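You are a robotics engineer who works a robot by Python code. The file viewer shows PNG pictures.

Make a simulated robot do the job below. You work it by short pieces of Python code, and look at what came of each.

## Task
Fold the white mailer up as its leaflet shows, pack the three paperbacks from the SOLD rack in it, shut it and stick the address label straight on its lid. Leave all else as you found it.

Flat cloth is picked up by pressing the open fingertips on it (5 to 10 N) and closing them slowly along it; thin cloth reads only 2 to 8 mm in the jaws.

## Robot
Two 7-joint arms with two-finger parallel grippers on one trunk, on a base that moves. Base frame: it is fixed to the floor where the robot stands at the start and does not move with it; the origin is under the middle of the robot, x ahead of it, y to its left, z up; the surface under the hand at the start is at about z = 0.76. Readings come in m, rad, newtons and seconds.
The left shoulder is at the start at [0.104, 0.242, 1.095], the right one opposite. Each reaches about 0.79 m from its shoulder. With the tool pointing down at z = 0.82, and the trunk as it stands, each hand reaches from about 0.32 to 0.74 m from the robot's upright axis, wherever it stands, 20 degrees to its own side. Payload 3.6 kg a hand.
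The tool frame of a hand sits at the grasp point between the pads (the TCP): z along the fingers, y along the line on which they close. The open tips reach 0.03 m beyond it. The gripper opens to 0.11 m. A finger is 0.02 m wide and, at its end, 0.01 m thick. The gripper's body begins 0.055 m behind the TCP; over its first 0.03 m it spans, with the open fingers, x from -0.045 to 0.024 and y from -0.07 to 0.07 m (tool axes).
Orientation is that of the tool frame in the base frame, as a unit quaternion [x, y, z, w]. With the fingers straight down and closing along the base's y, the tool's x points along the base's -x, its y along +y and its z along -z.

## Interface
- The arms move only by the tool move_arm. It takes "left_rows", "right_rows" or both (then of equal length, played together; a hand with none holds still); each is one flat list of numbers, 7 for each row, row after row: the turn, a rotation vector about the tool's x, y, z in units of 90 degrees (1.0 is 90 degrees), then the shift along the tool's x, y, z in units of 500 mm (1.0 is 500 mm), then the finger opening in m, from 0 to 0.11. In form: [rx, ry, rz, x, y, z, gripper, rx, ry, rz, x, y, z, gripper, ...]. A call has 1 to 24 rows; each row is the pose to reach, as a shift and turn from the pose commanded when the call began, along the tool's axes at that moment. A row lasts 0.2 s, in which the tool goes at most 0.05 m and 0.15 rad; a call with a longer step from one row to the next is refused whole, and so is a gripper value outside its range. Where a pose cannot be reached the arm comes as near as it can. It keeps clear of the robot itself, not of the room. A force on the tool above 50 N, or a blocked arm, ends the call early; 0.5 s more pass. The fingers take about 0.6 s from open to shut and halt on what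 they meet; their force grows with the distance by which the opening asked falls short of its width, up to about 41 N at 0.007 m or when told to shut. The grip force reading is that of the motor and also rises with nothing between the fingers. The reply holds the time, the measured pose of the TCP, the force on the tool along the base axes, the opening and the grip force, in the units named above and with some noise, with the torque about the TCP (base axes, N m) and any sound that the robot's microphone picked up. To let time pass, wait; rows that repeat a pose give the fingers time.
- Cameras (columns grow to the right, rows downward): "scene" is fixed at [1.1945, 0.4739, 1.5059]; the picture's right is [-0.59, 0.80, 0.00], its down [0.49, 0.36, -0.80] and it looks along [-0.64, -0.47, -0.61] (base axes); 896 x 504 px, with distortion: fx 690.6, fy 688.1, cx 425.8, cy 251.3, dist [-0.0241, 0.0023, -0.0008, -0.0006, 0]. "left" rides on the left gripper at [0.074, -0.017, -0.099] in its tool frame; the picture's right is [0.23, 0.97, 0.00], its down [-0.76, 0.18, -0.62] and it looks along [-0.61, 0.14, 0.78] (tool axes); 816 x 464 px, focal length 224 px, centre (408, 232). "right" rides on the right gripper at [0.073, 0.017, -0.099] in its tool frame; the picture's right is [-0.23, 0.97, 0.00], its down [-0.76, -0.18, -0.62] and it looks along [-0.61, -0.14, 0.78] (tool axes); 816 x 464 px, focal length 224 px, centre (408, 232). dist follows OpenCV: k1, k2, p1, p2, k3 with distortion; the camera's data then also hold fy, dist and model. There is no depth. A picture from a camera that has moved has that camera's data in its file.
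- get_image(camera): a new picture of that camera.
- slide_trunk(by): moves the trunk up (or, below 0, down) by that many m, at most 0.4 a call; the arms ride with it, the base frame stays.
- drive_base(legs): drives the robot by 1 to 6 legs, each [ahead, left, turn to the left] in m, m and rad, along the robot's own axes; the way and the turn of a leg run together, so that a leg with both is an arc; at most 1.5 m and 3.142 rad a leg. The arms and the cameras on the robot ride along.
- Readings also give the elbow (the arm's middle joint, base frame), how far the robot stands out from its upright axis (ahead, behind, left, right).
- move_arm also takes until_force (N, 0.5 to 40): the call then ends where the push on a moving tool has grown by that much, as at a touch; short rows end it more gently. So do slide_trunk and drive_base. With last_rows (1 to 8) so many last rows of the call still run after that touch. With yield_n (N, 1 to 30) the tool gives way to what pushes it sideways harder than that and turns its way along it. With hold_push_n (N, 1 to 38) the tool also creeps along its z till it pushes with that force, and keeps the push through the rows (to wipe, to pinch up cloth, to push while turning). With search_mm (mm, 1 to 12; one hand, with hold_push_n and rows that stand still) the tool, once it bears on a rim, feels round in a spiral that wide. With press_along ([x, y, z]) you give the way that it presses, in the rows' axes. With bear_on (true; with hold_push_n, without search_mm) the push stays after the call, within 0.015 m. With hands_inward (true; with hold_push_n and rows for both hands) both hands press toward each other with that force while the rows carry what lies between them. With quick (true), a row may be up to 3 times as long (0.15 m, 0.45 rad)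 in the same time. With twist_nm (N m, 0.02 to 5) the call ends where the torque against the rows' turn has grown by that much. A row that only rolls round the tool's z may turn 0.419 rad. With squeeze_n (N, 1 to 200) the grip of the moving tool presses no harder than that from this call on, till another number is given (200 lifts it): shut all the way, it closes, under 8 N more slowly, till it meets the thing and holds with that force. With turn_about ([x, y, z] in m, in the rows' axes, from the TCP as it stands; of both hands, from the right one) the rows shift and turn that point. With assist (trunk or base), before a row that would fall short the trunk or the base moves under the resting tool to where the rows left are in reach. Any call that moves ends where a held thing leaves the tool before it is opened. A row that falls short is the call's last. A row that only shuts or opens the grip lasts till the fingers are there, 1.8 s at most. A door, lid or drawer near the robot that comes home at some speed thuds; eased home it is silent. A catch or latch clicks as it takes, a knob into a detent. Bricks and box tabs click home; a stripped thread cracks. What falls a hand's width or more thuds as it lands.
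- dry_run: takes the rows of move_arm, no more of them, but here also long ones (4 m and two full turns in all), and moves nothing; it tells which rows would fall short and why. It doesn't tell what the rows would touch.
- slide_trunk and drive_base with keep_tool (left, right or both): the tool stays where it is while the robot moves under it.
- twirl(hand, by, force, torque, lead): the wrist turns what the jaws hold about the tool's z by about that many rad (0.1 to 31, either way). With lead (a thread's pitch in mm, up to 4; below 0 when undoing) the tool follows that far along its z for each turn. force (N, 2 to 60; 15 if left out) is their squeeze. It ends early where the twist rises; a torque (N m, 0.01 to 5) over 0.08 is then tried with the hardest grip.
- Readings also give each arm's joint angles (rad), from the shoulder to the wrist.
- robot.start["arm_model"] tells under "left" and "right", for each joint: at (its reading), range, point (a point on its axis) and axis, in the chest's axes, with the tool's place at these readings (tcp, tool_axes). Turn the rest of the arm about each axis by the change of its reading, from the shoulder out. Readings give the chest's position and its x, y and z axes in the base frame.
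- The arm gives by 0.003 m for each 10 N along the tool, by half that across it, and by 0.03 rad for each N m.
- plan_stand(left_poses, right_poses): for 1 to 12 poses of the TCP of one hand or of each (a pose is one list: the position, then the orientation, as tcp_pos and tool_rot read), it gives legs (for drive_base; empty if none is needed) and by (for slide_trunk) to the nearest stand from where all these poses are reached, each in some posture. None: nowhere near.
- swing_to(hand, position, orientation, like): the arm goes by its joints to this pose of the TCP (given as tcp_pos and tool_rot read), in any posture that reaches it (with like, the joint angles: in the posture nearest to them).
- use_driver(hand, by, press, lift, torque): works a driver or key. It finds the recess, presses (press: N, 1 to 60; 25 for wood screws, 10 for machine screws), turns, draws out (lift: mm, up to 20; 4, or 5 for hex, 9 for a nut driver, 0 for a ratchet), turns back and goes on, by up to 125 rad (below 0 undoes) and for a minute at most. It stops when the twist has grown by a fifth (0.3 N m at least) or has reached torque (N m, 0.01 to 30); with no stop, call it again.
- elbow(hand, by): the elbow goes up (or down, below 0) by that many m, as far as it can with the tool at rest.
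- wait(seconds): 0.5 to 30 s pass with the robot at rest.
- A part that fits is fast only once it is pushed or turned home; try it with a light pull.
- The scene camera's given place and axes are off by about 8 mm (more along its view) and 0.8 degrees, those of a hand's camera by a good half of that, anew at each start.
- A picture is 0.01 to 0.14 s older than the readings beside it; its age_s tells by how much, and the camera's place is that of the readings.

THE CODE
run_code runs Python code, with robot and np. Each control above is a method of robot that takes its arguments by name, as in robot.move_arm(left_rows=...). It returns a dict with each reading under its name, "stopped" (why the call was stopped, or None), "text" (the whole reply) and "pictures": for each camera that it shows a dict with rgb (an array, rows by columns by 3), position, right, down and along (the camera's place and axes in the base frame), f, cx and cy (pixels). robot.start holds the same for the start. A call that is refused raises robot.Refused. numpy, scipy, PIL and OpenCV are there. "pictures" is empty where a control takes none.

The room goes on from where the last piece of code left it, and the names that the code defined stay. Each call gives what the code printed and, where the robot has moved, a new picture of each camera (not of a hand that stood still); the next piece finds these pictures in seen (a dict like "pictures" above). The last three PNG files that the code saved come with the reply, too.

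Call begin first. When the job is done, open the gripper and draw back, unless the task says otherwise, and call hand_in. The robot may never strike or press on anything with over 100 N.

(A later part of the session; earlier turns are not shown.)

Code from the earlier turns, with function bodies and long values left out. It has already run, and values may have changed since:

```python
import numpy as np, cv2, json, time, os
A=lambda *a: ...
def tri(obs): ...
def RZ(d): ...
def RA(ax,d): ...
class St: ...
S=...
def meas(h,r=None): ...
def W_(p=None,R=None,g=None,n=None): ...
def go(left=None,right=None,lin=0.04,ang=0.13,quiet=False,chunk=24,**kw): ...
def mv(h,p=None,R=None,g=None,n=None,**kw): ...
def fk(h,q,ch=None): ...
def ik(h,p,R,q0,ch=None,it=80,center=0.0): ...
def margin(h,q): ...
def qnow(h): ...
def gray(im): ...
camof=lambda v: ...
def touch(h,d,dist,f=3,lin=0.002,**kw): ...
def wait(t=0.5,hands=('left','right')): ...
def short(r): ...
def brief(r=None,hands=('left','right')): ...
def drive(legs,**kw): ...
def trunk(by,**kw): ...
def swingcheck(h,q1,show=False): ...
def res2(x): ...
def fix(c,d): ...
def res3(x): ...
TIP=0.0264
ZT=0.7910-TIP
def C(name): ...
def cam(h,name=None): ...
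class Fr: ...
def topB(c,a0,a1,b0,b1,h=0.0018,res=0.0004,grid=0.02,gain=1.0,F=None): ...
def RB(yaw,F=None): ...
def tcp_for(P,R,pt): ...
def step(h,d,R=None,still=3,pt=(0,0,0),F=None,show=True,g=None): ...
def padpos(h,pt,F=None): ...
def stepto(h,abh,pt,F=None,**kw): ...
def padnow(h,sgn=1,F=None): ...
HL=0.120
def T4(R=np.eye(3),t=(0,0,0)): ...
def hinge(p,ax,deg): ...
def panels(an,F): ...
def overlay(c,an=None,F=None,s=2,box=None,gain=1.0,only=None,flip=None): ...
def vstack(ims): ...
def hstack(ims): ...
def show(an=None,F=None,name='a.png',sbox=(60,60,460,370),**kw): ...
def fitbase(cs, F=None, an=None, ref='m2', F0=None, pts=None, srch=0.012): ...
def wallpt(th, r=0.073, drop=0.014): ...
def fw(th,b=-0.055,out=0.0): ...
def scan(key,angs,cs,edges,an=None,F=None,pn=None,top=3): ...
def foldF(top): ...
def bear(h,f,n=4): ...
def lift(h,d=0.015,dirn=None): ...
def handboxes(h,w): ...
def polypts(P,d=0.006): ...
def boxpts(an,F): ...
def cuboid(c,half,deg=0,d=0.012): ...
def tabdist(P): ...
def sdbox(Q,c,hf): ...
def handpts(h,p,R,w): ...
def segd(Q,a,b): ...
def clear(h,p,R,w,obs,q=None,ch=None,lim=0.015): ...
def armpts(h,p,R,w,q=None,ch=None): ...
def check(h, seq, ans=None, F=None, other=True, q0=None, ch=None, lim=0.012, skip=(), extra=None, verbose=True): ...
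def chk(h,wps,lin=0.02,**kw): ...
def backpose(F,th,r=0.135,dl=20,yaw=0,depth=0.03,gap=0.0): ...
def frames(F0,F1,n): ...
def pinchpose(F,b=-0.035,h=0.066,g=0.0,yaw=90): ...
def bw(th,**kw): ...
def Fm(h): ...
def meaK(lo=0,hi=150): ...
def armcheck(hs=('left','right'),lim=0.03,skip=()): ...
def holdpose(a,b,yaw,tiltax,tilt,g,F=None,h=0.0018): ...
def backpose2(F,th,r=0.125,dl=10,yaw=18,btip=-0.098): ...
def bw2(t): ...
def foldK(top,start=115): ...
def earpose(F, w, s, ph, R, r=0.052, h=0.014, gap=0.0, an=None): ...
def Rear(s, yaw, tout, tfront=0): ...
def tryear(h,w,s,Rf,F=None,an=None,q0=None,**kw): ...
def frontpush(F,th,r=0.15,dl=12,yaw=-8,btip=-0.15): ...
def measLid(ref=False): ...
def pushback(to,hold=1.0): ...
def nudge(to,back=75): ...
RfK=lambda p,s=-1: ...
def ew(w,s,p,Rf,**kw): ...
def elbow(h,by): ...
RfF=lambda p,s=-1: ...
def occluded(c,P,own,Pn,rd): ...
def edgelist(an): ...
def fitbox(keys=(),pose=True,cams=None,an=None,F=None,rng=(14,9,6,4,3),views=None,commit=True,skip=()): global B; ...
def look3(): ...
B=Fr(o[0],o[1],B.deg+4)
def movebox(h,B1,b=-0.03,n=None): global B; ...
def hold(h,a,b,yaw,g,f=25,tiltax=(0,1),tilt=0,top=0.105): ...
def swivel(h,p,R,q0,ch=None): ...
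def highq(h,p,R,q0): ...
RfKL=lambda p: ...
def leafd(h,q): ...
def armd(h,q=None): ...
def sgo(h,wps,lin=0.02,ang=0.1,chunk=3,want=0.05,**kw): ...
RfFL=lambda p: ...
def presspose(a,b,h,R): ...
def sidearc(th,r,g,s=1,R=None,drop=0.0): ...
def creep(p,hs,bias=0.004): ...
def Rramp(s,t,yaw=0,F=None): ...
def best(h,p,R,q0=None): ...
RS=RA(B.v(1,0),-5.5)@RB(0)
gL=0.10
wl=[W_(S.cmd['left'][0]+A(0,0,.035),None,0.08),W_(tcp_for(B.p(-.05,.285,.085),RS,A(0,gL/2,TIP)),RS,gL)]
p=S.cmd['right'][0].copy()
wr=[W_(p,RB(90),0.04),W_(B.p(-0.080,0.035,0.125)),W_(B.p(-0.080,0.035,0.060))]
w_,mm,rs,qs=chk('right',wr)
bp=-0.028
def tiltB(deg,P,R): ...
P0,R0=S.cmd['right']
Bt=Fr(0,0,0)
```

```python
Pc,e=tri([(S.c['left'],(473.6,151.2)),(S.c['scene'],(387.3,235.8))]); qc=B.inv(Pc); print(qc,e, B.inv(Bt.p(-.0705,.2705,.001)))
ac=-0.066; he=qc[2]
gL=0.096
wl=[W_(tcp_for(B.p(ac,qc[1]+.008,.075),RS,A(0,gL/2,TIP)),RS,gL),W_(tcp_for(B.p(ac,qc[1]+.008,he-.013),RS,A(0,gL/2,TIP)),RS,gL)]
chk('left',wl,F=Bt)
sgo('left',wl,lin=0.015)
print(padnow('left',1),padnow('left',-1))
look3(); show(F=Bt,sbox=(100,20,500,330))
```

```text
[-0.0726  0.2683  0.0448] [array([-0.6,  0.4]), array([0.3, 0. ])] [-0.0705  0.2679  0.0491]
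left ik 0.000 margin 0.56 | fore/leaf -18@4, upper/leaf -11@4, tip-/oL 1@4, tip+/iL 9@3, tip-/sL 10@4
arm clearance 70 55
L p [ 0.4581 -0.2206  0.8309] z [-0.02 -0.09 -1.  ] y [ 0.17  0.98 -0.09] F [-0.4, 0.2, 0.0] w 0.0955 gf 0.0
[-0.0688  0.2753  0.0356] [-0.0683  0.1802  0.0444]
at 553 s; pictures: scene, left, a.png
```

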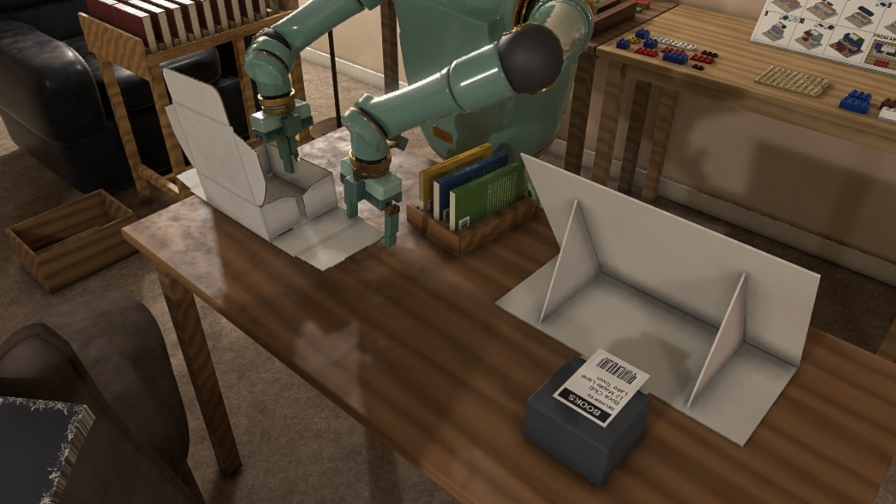

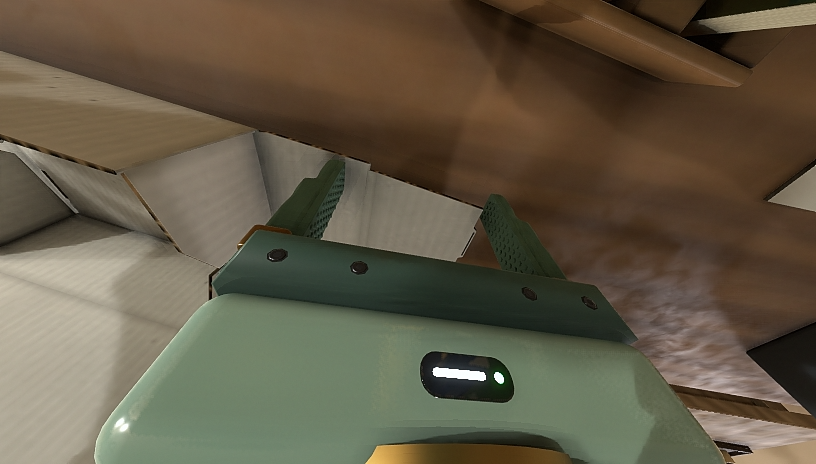

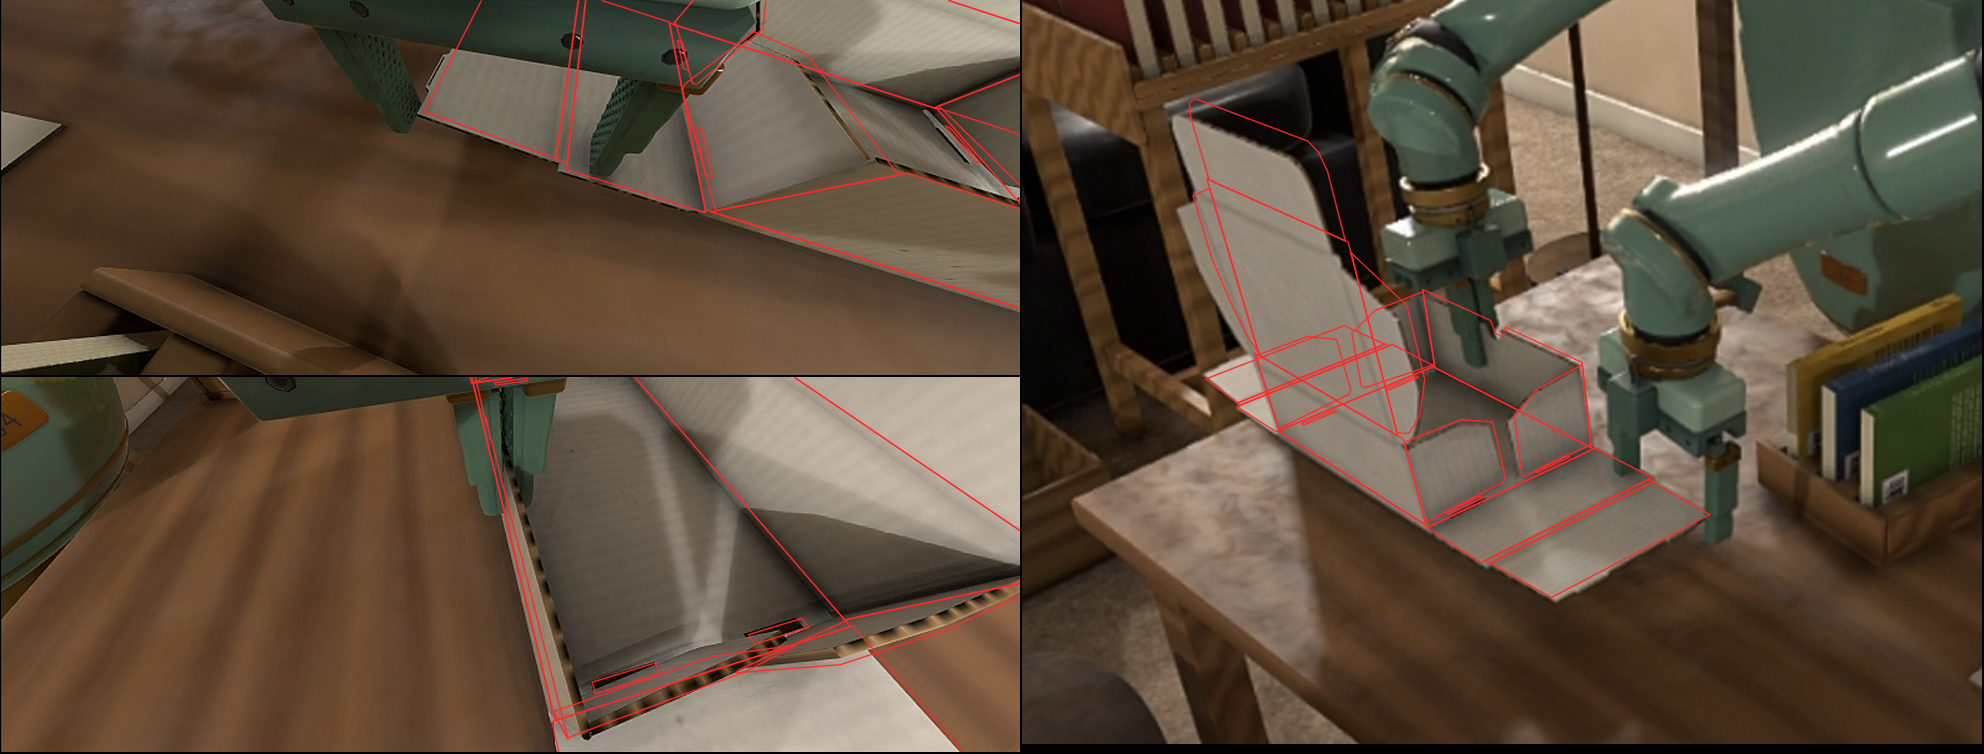

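```python
mv('left',S.cmd['left'][0]+A(0,0,-.003)+B.v(.002,0),quiet=True)
go(left=[W_(None,None,0.06,1),W_(n=4)],squeeze_n=3.2); print(padnow('left',1),Fm('left'),Fm('right'))
wait(0.6); print(padnow('left',1),Fm('left'),Fm('right'))
look3(); show(F=Bt,sbox=(100,20,500,330))
```

```text
L p [ 0.4613 -0.2205  0.8263] z [-0.02 -0.08 -1.  ] y [ 0.17  0.98 -0.08] F [1.5, 2.8, 0.3] w 0.0759 gf 2.2
[-0.0656  0.2664  0.0322] [-0.   3.4  0.2] [ 0.1 -3.3 -0.7]
L p [ 0.4613 -0.2205  0.8263] z [-0.02 -0.08 -1.  ] y [ 0.17  0.98 -0.08] F [0.6, 3.9, -0.3] w 0.0759 gf 2.1
R p [ 0.4027 -0.4829  0.8411] z [ 0.02  0.1  -0.99] y [-0.98  0.17  0.  ] F [-0.2, -4.6, -0.5] w 0.0026 gf 24.7
[-0.0656  0.2664  0.0322] [0.3 3.9 0.4] [-0.1 -4.  -0.5]
at 560 s; pictures: scene, left, a.png
```

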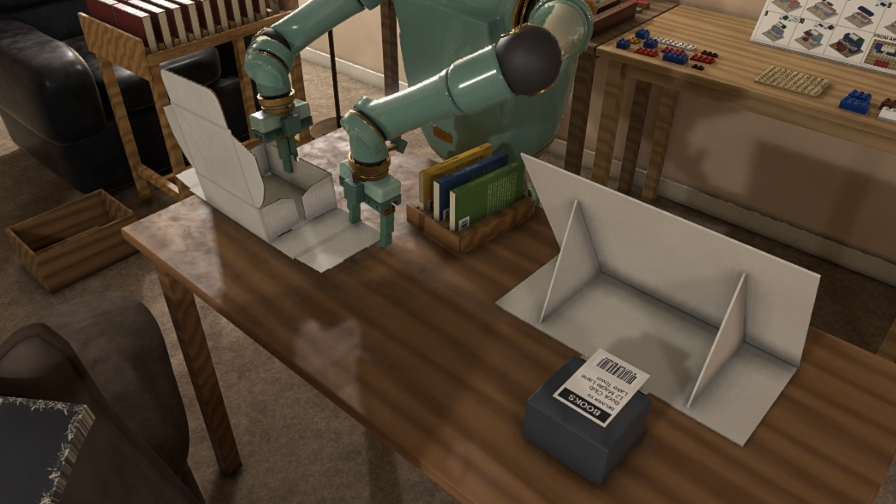

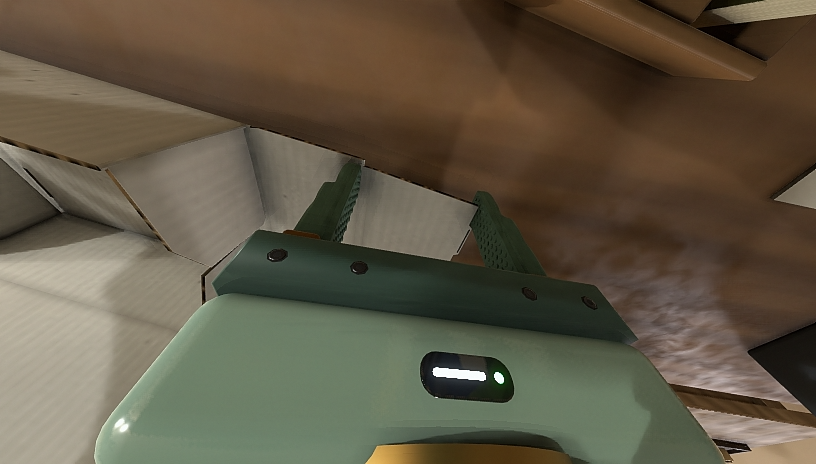

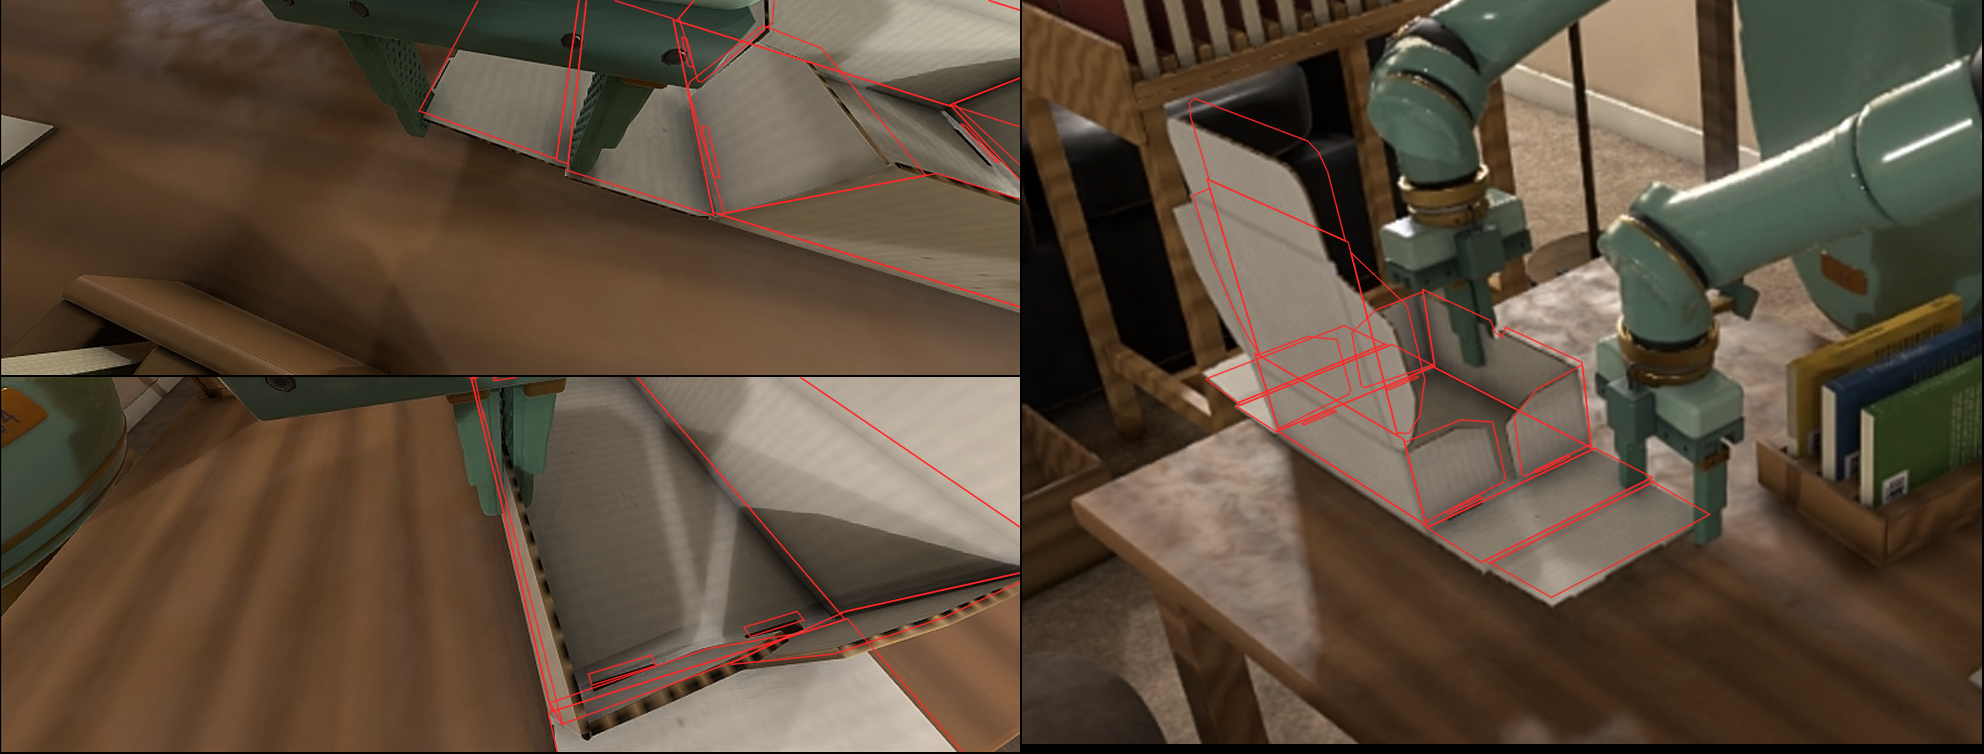

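```python
P0,R0=S.pinch0; pl=S.cmd['left'][0].copy()
ds=(4.5,3,1.5,0)
go(right=[W_(*tiltB(d,P0-A(0,0,.003*(6-d)/6),R0)) for d in ds]+[W_(n=2)],left=[W_(pl+B.v(0,-db)) for db in (.001,.002,.0035,.005)]+[W_(n=2)],lin=0.01)
print(padnow('left',1),Fm('left'),Fm('right'))
look3(); show(an=dict(S.an,oL=17),sbox=(100,20,500,330))
```

```text
L p [ 0.4602 -0.225   0.8263] z [-0.02 -0.09 -1.  ] y [ 0.17  0.98 -0.09] F [2.2, 4.6, 1.1] w 0.0711 gf 3.0
R p [ 0.4037 -0.4748  0.8241] z [ 0.01  0.01 -1.  ] y [-0.98  0.18 -0.01] F [-0.9, -7.0, 7.8] w 0.0028 gf 24.7
[-0.0657  0.2593  0.0323] [0.9 5.3 1.5] [ 0.3 -7.   8.8]
at 564 s; pictures: scene, right, left, a.png
```

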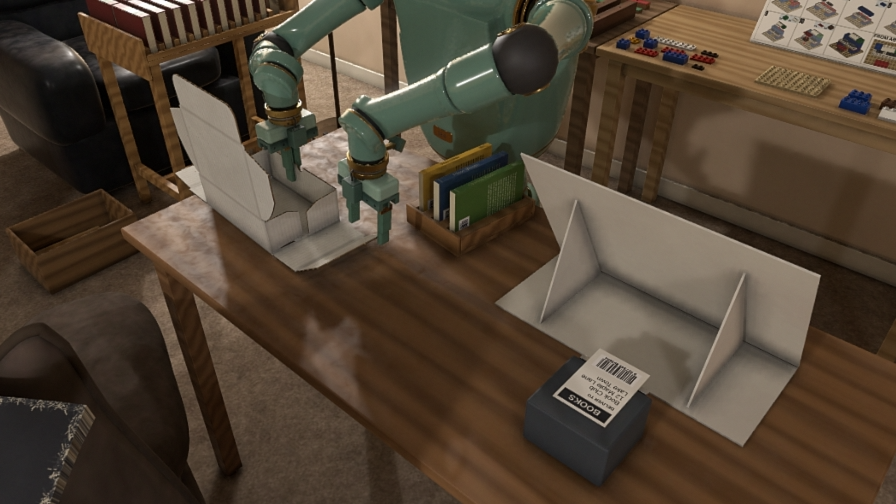

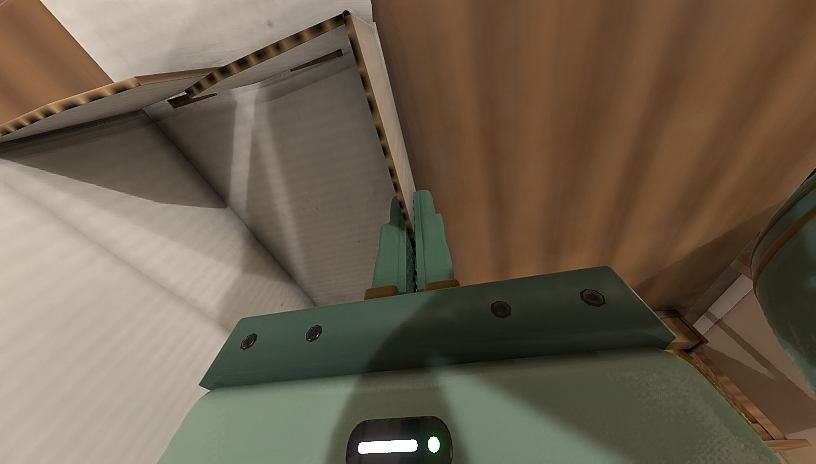

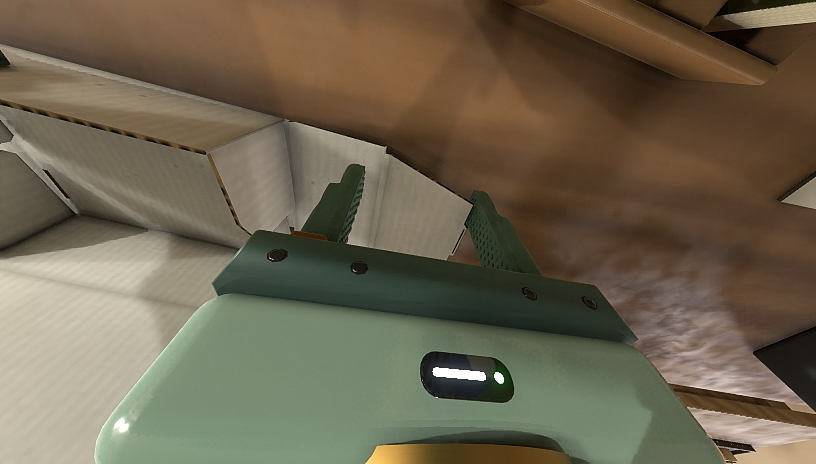

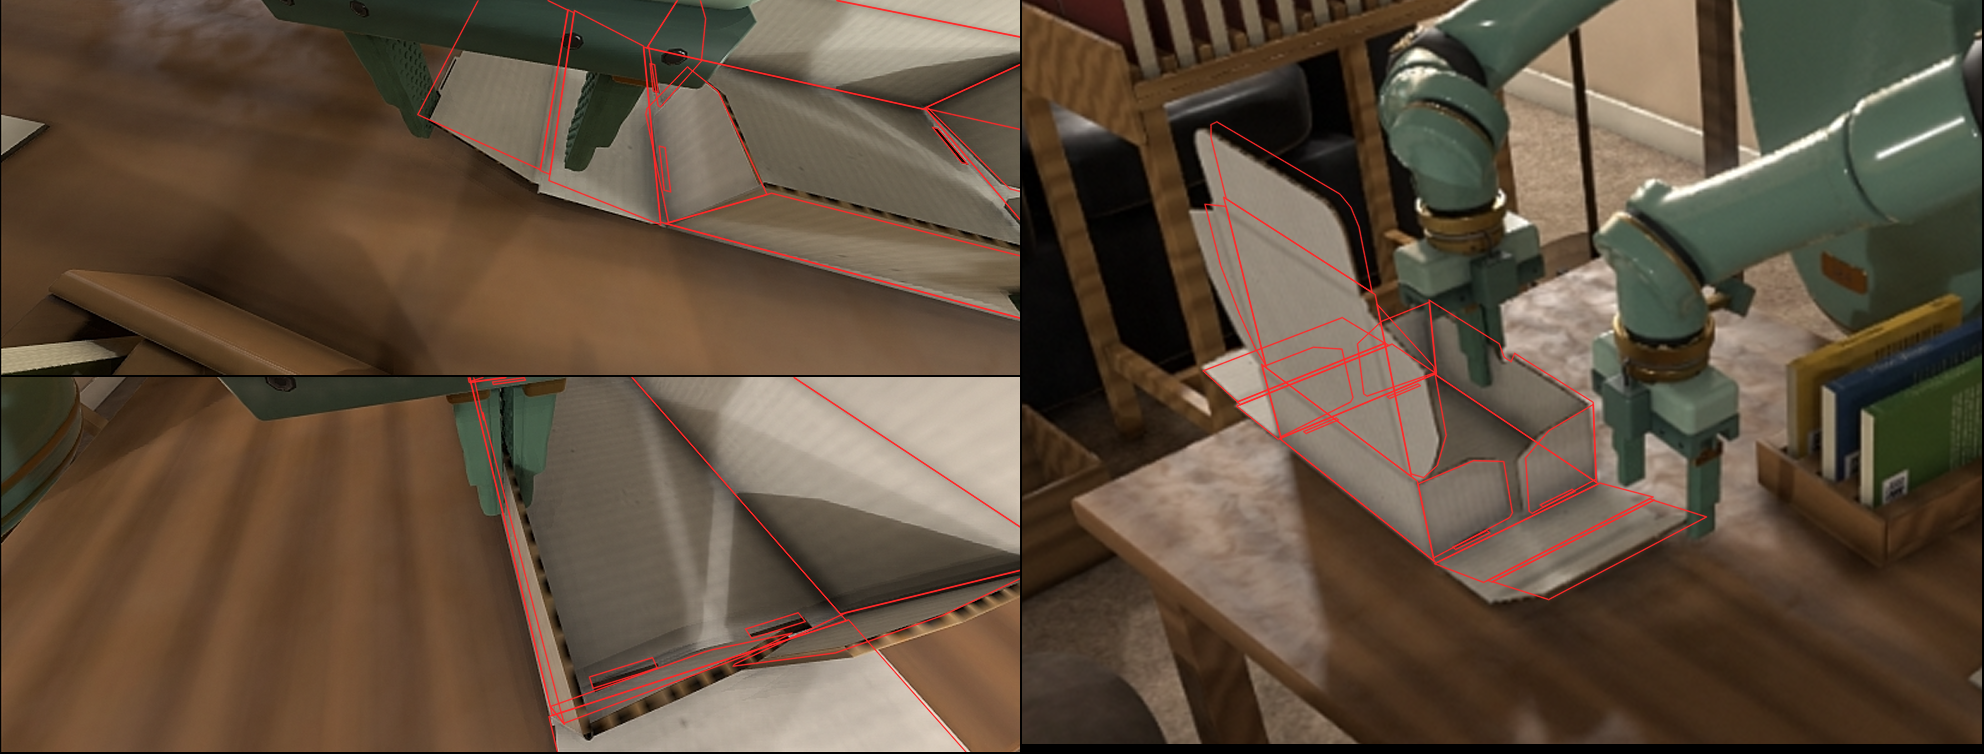

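```python
def padpose(a,b,h,g,tilt,s=1,F=None):
    F=F or B; R=RA(F.v(1,0),-s*tilt)@RB(0,F)
    return W_(tcp_for(F.p(a,b,h),R,A(0,s*g/2,TIP)),R,g)
wl=[padpose(ac,.252,.038,.066,5),padpose(ac,.243,.044,.058,4),padpose(ac,.228,.049,.05,3),padpose(ac,.212,.050,.04,1.5),padpose(ac,.200,.050,.035,0)]
chk('left',wl,skip=('iL','oL','sL'))
for i,w in enumerate(wl):
    go(left=[w,W_(n=2)],squeeze_n=200,lin=0.006,quiet=True); print(padnow('left',1),Fm('left'),Fm('right'),S.r['left_grip_width'])
    if S.bad or np.linalg.norm(Fm('left'))>14: break
look3(); show(an=dict(S.an,oL=0,sL=45,iL=45),sbox=(100,20,500,330)); armcheck()
```

```text
left ik 0.000 margin 0.55 | upper/leaf 5@4, fore/leaf 10@4
[-0.0682  0.2501  0.041 ] [1.3 4.1 1.4] [ 0.4 -6.5  8.3] 0.0663
[-0.0674  0.2439  0.0479] [-0.8  3.7  1.9] [ 0.7 -6.6  8.4] 0.0588
[-0.0681  0.2263  0.0517] [-0.1  2.2  1. ] [-0.1 -5.6  8.6] 0.0499
[-0.0679  0.2108  0.0522] [-0.1  2.2  1.1] [ 0.  -5.2  8.4] 0.0398
[-0.0673  0.1987  0.0521] [0.9 1.3 1.4] [ 0.5 -5.3  8.2] 0.0354
  left [ 2.06  0.39 -2.18  1.86  2.03 -1.21  1.72] fin-/eFL 26, fin-/F 30
  right [ 1.15  0.48 -1.11  1.86  1.89 -2.29  0.42] fin+/F -1, fin-/F 3
at 571 s; pictures: scene, left, a.png
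```

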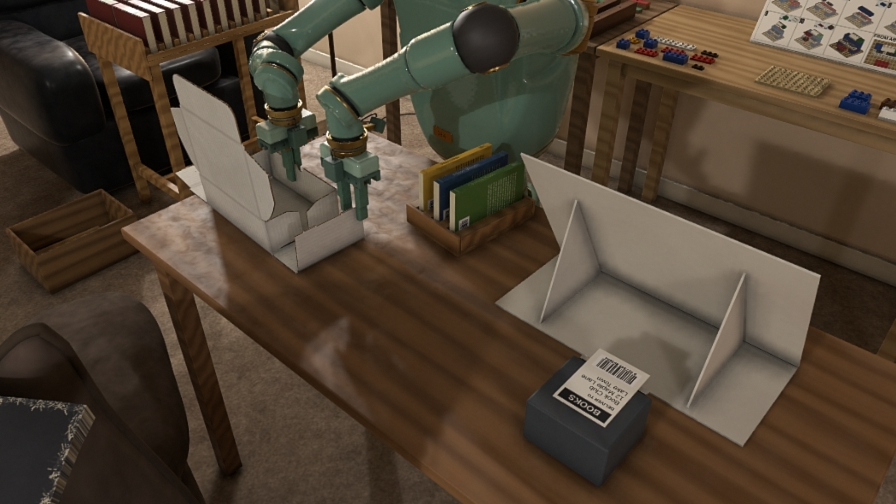

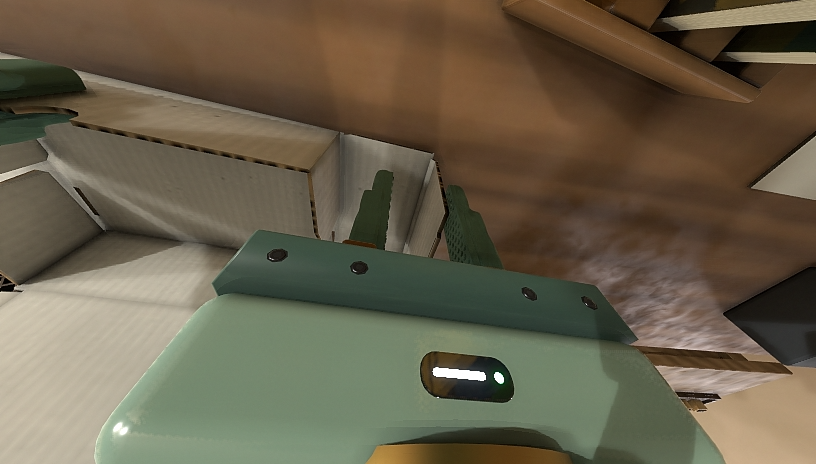

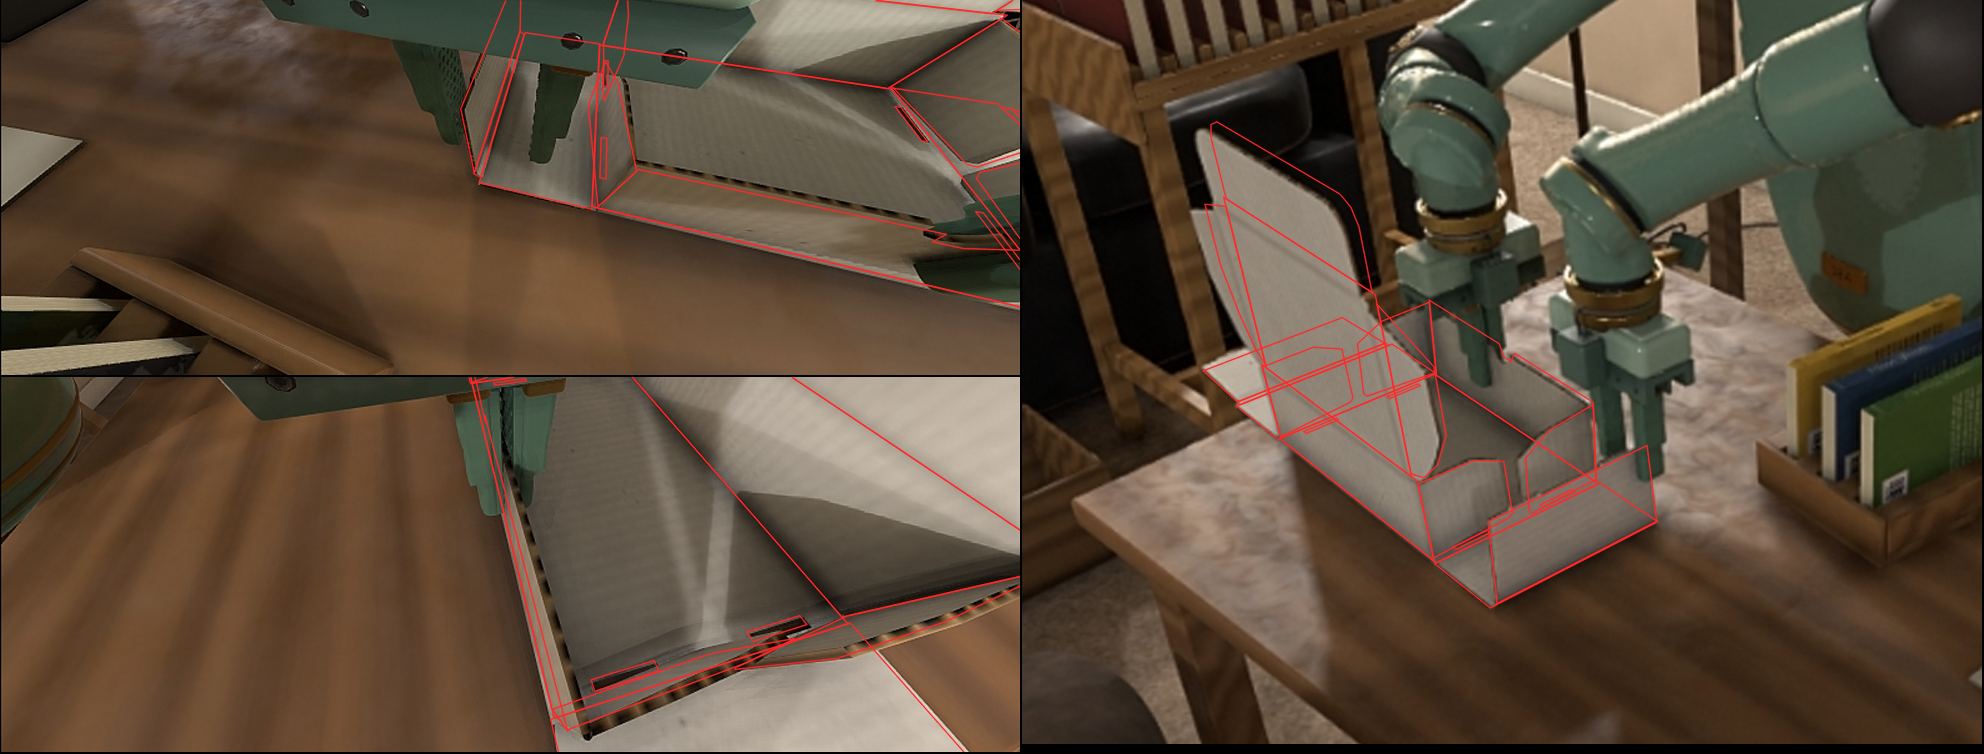

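```python
go(left=[padpose(ac,.222,.05,.05,0),padpose(ac,.240,.046,.066,0),padpose(0,.240,.046,.066,0),W_(n=2)],lin=0.012); 
mv('right',S.cmd['right'][0]+A(0,0,.003),quiet=True)
mv('right',g=0.04,n=4,squeeze_n=200,quiet=True)
mv('right',S.cmd['right'][0]+A(0,0,.06),lin=0.02,quiet=True)
S.an.update(F=89,K=86,oL=0,sL=30,iL=30)
look3(); fitbox(('F','K','eFL','eKL','eFR','eKR','iL','oL','lid'))
show(sbox=(100,20,500,330))
```

```text
L p [ 0.5186 -0.2577  0.8377] z [ 0.    0.01 -1.  ] y [0.17 0.98 0.01] F [0.2, 1.1, 0.6] w 0.0659 gf 0.4
fit (0.4845 -0.4650 -10.6) {'F': 88.1, 'K': 85.9, 'eFL': 86.2, 'eKL': 91.8, 'eFR': 93.9, 'eKR': 92.2, 'iL': 23.1, 'oL': 1.3, 'lid': 0.9} n 585 med 0.26
at 576 s; pictures: scene, right, left, a.png
```

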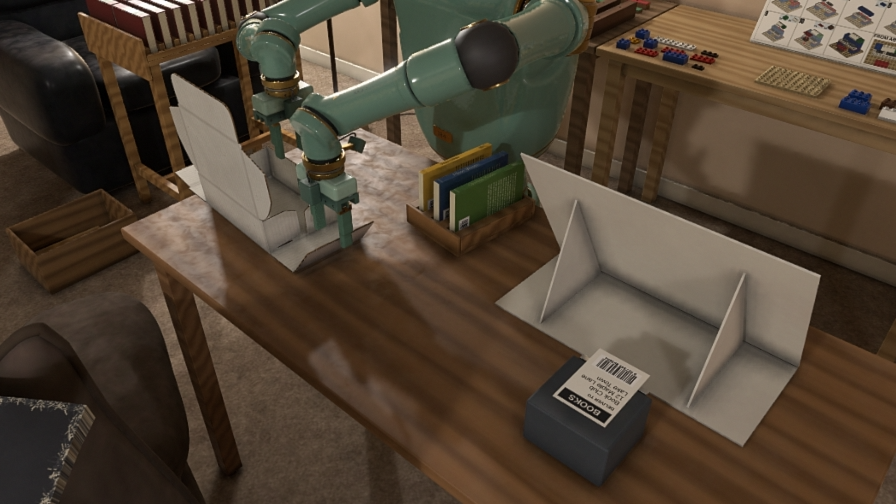

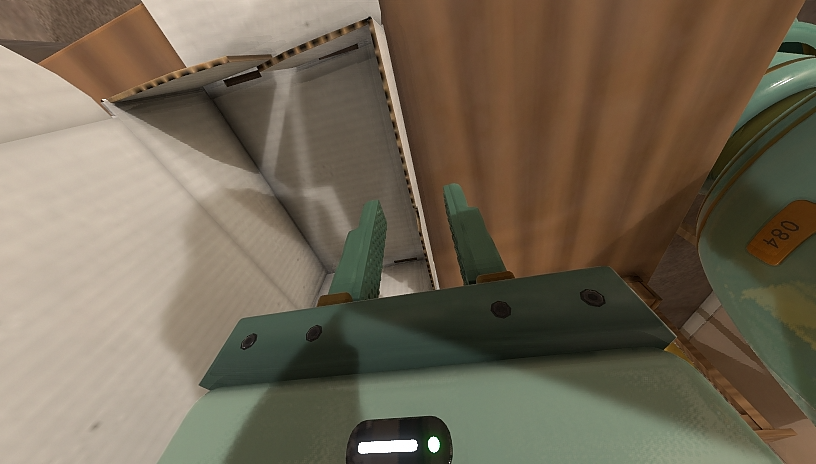

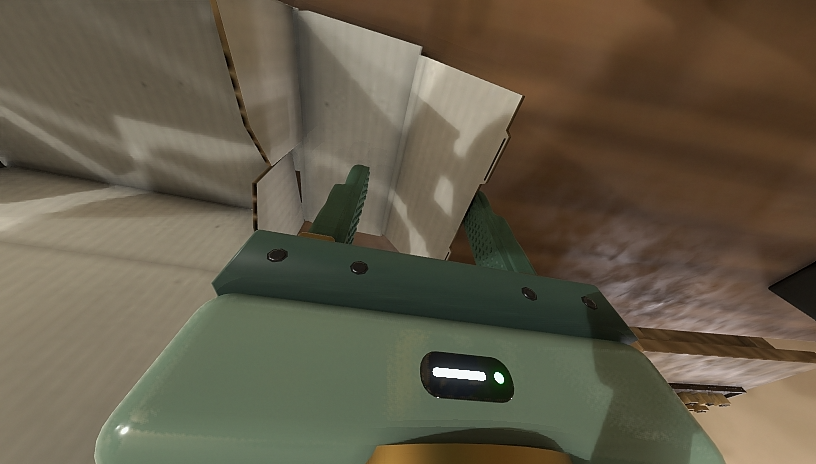

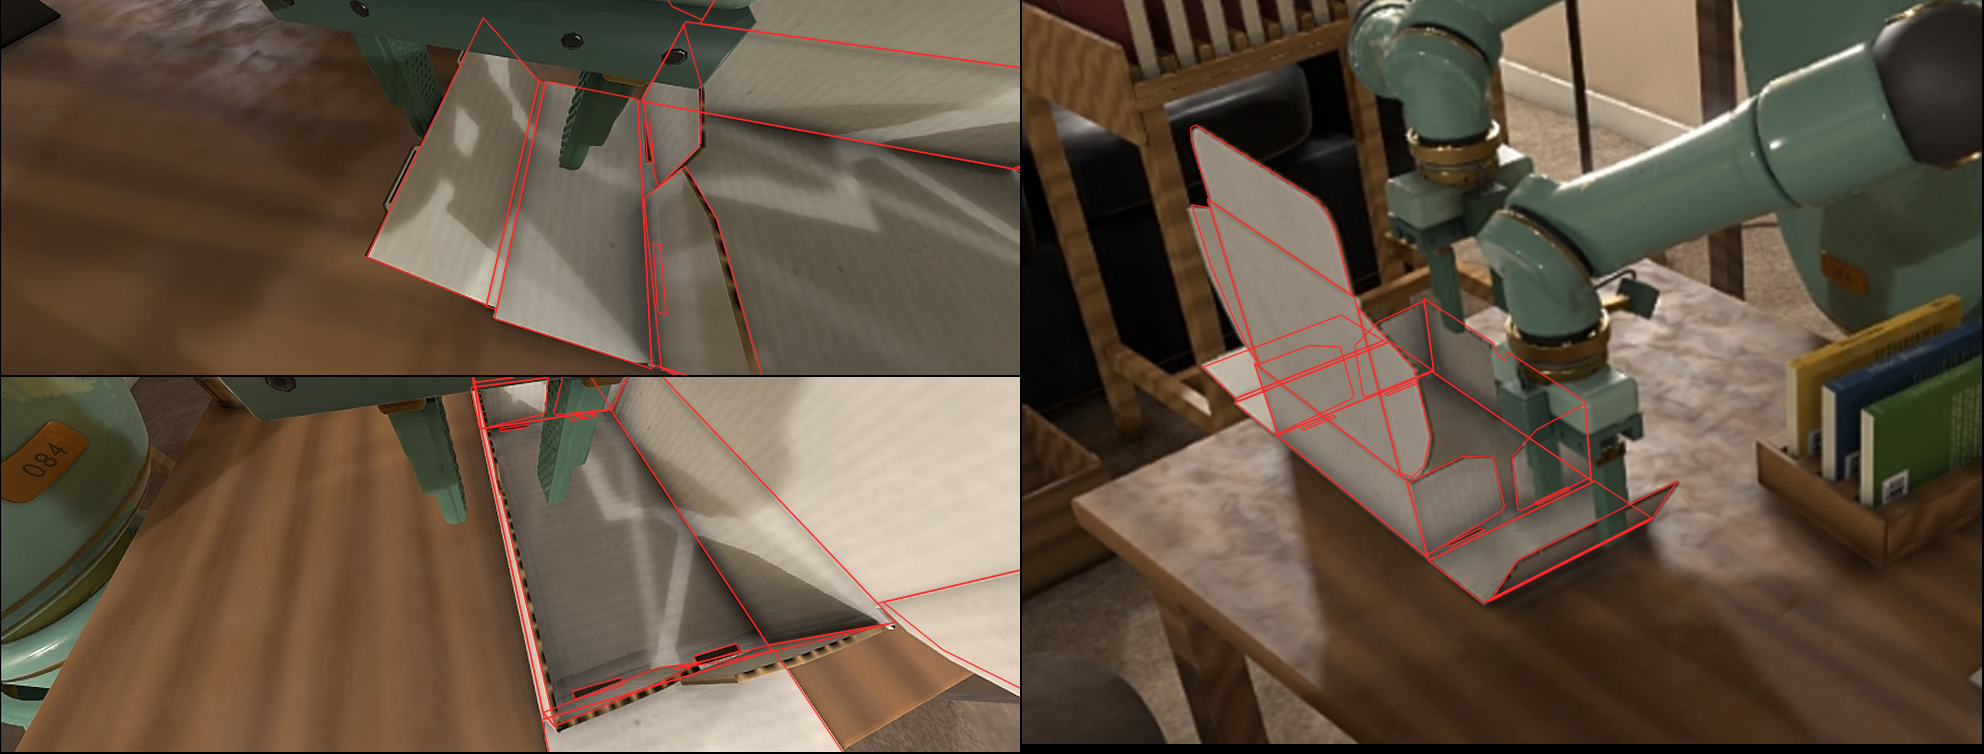

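```python
hold('right',-0.012,-0.045,90,0.06,f=28,top=0.09)
look3(); fitbox(('F','K','iL','oL'))
print(padnow('left',1))
wl=[padpose(0,.226,.049,.05,0),padpose(0,.210,.047,.036,0),padpose(0,.200,.044,.024,0),padpose(0,.2015,.042,.008,0)]
chk('left',wl,skip=('iL','oL','sL'))
for i,w in enumerate(wl):
    go(left=[w,W_(n=2)],lin=0.006,quiet=True); print(padnow('left',1),Fm('left'),Fm('right'),S.r['left_grip_width'])
    if S.bad or np.linalg.norm(Fm('left'))>12: break
go(left=[W_(None,None,0.0,1),W_(n=5)],squeeze_n=12); print(padnow('left',1),Fm('left'))
look3(); S.an.update(sL=45,iL=45,oL=0); show(sbox=(100,20,500,330)); armcheck()
```

```text
right ik 0.000 margin 0.67 | 
R p [ 0.4637 -0.5072  0.7928] z [ 0. -0. -1.] y [-0.98  0.18 -0.  ] F [0.9, -0.7, -0.1] w 0.0597 gf 0.0
    stopped in row 6 (right hand): the force on the tool changed by as much as was asked; the commanded pose now lies on the row's line, as far along as the tool got
R p [ 0.4637 -0.5073  0.7925] z [ 0.  0. -1.] y [-0.98  0.18 -0.  ] F [-2.7, -1.0, 28.9] w 0.0597 gf 0.1
fit (0.4843 -0.4675 -10.3) {'F': 89.7, 'K': 85.8, 'iL': 19.0, 'oL': 1.9} n 471 med 0.18
[-0.0052  0.2463  0.0474]
left ik 0.000 margin 0.62 | upper/leaf 9@3, fore/leaf 14@3
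[-0.001  0.225  0.05 ] [0.  1.2 0.5] [-3.3 -2.1 28.5] 0.0501
[-0.0005  0.2088  0.0492] [-0.2  1.6  1.6] [-2.7 -1.9 28.2] 0.0364
[-0.0011  0.2001  0.0464] [-0.1  2.3  0.8] [-3.2 -2.4 27.8] 0.0247
[-0.001   0.2002  0.0437] [-0.   2.3  0.7] [-3.2 -2.  27.6] 0.0074
L p [ 0.518  -0.2724  0.8349] z [ 0.    0.01 -1.  ] y [0.18 0.98 0.01] F [-0.5, 4.3, 1.4] w 0.0025 gf 15.2
[-0.0017  0.1995  0.0439] [-0.8  3.1  0.9]
  left [ 1.96  0.36 -2.13  1.55  2.12 -1.29  1.48] fin-/iL 1, fin+/iL 1
  right [ 1.1   0.38 -0.99  1.54  1.71 -2.23  0.1 ] rail/F 9, fin+/F 16, rail/lid 25, rail/K 26, fin+/base 27, fin-/base 27, fin+/table 28, fin-/table 28, body/F 29
at 587 s; pictures: scene, right, left, a.png
```

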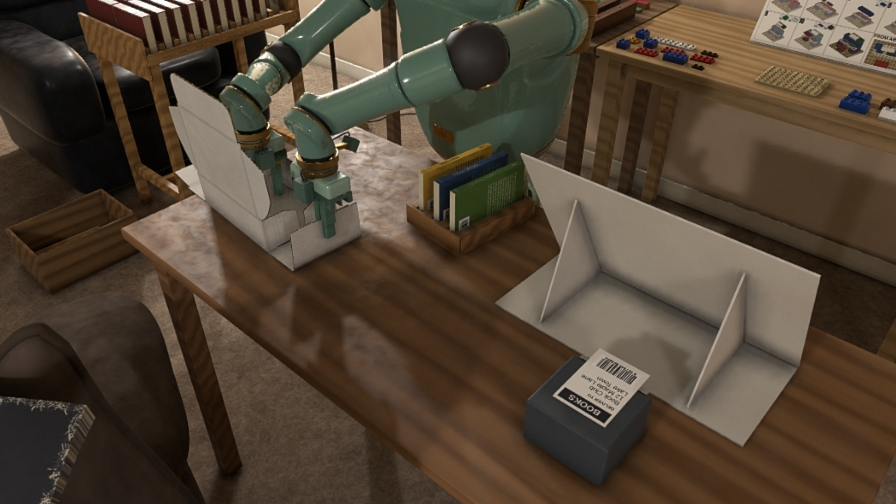

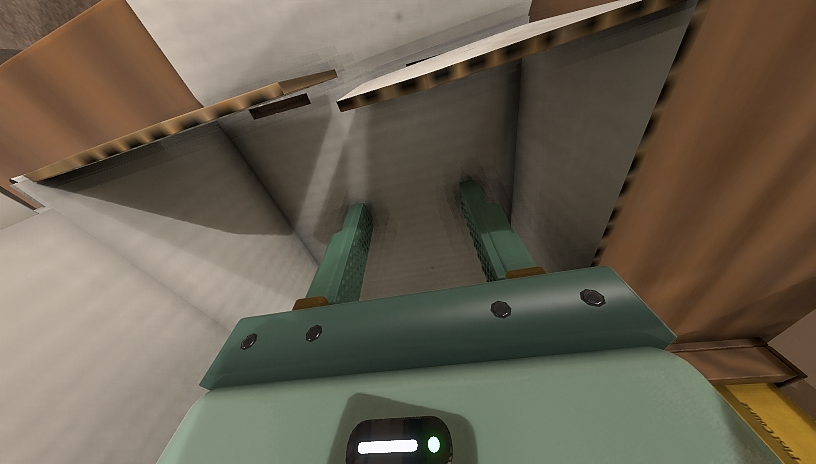

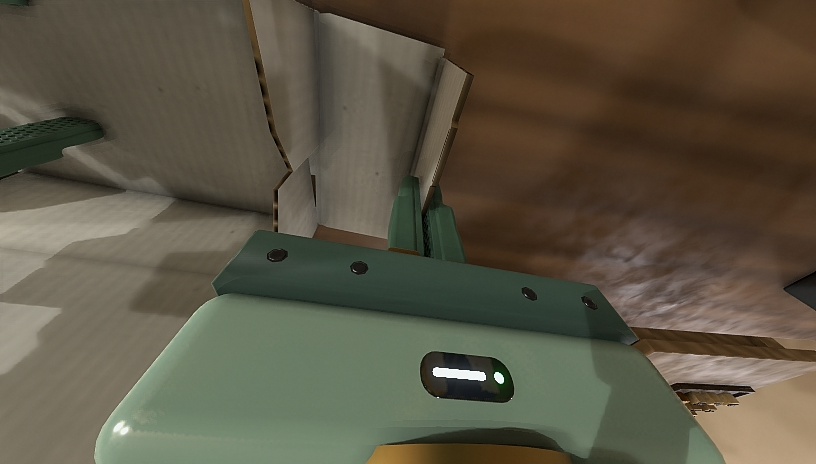

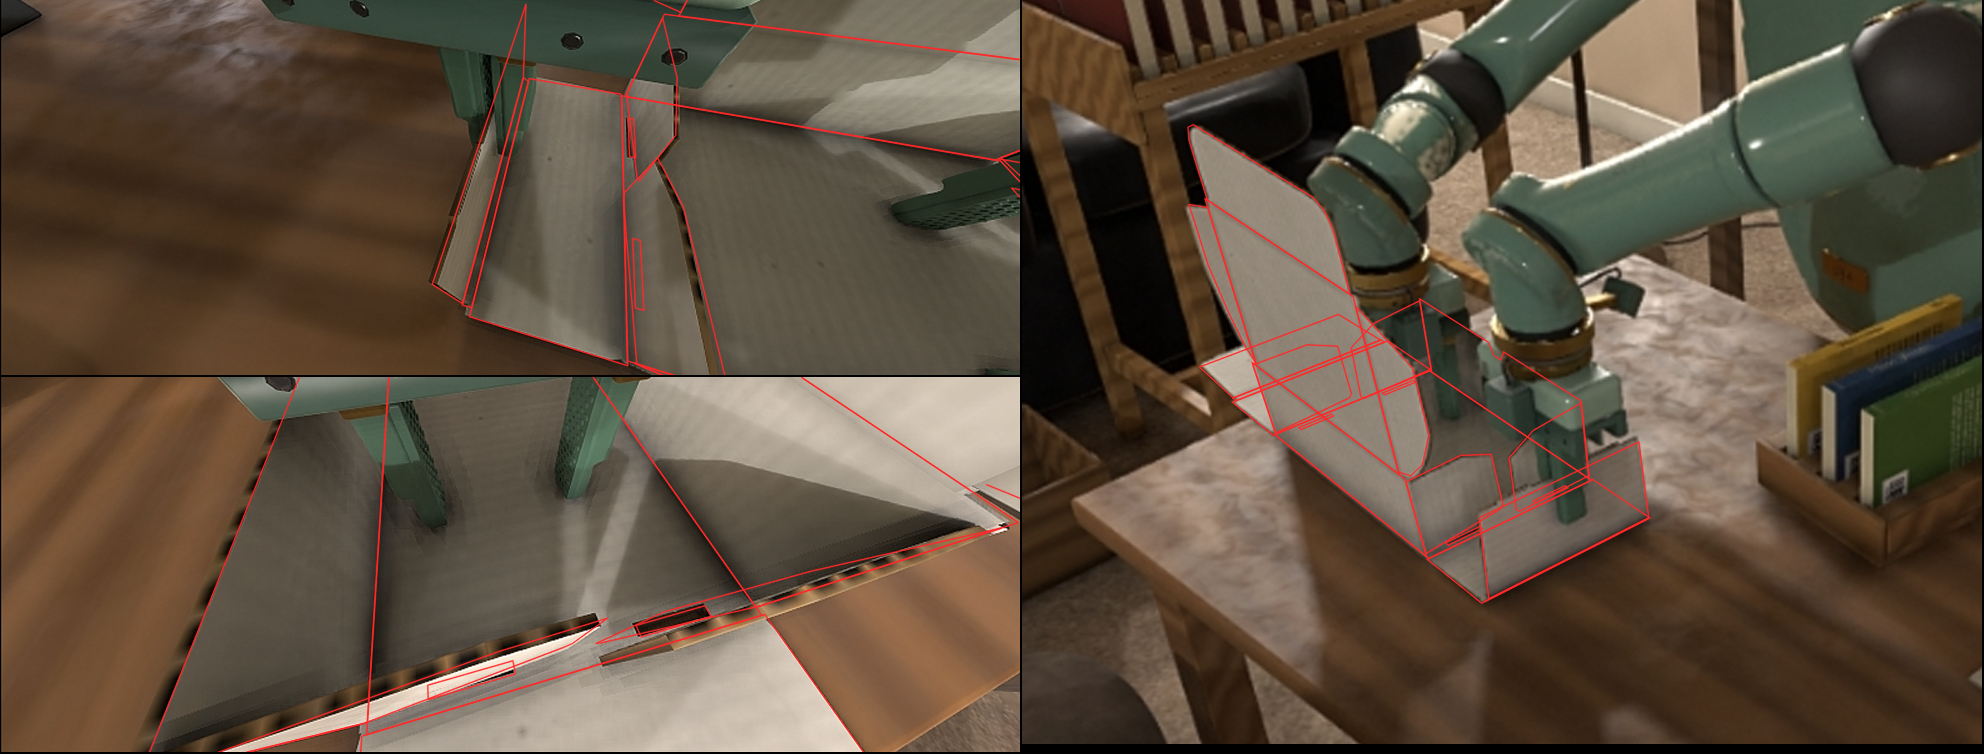

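```python
def Pi(th,ps):
    t=np.radians(th); m=np.radians((th+ps)/2)
    return A(HL+.0735*np.cos(t)+.006*np.cos(m),.0009+.0735*np.sin(t)+.006*np.sin(m))
def liftpose(th,ps,d,s=1,off=(0,0),g=0.0,a=0):
    q=Pi(th,ps)+d*A(np.cos(np.radians(ps)),np.sin(np.radians(ps)))+np.array(off)
    return W_(B.p(a,s*q[0],q[1]),RA(B.v(1,0),s*(ps-90))@RB(0),g)
q=B.inv(S.cmd['left'][0]); d0=q[2]-Pi(1,90)[1]; print(q,d0,Pi(1,90))
ths=[(6,90),(14,90),(24,91),(36,92),(48,93),(60,94),(72,95),(80,95)]
chk('left',[liftpose(t,p_,d0) for t,p_ in ths],skip=('iL','oL','sL'))
for t,p_ in ths:
    go(left=[liftpose(t,p_,d0),W_(n=2)],lin=0.005,quiet=True); print(t,np.round(B.inv(meas('left')[0]),4),Fm('left'),Fm('right'),S.r['left_grip_width'],'%.3f'%armd('left'))
    if S.bad or np.linalg.norm(Fm('left'))>14: break
look3(); S.an.update(oL=t,sL=(p_-t)/2,iL=(p_-t)/2); show(sbox=(100,20,500,330)); armcheck()
```

```text
[0.     0.1975 0.0684] 0.06193774543193459 [0.1977 0.0065]
left ik 0.000 margin 0.62 | 
6 [-0.0002  0.1955  0.0756] [-3.2  3.   0.4] [-2.1 -2.3 27.1] 0.0025 0.091
14 [-0.0013  0.194   0.0861] [-0.3  2.5 -0.1] [-3.2 -2.  27.5] 0.0025 0.096
24 [-0.0026  0.1878  0.0987] [-0.1  2.8  0.4] [-3.6 -2.3 28.4] 0.0025 0.106
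36 [-0.0021  0.1782  0.1111] [ 1.5  1.4 -1.1] [-3.5 -2.6 28.1] 0.0025 0.116
48 [-0.0005  0.1678  0.1221] [-1.1  1.5 -1.6] [-3.1 -1.6 27.6] 0.0025 0.129
60 [-0.0031  0.1515  0.1301] [-1.8  0.8 -3. ] [-2.6 -2.5 27.7] 0.0025 0.140
72 [-0.0021  0.1363  0.1377] [ 0.1  0.8 -5.4] [-3.9 -2.3 28.6] 0.0025 0.149
80 [-0.0016  0.1272  0.139 ] [-1.8  1.6 -6.6] [-3.3 -1.9 27.9] 0.0025 0.154
  left [ 2.08  0.13 -2.09  1.41  2.36 -1.5   1.6 ] fin+/iL 1, fin-/iL 2
  right [ 1.1   0.38 -0.99  1.54  1.71 -2.23  0.1 ] rail/F 9, fin+/F 16, rail/lid 25, rail/K 26, fin+/base 27, fin-/base 27, fin+/table 28, fin-/table 28, body/F 29, body/lid 30
at 596 s; pictures: scene, left, a.png
```

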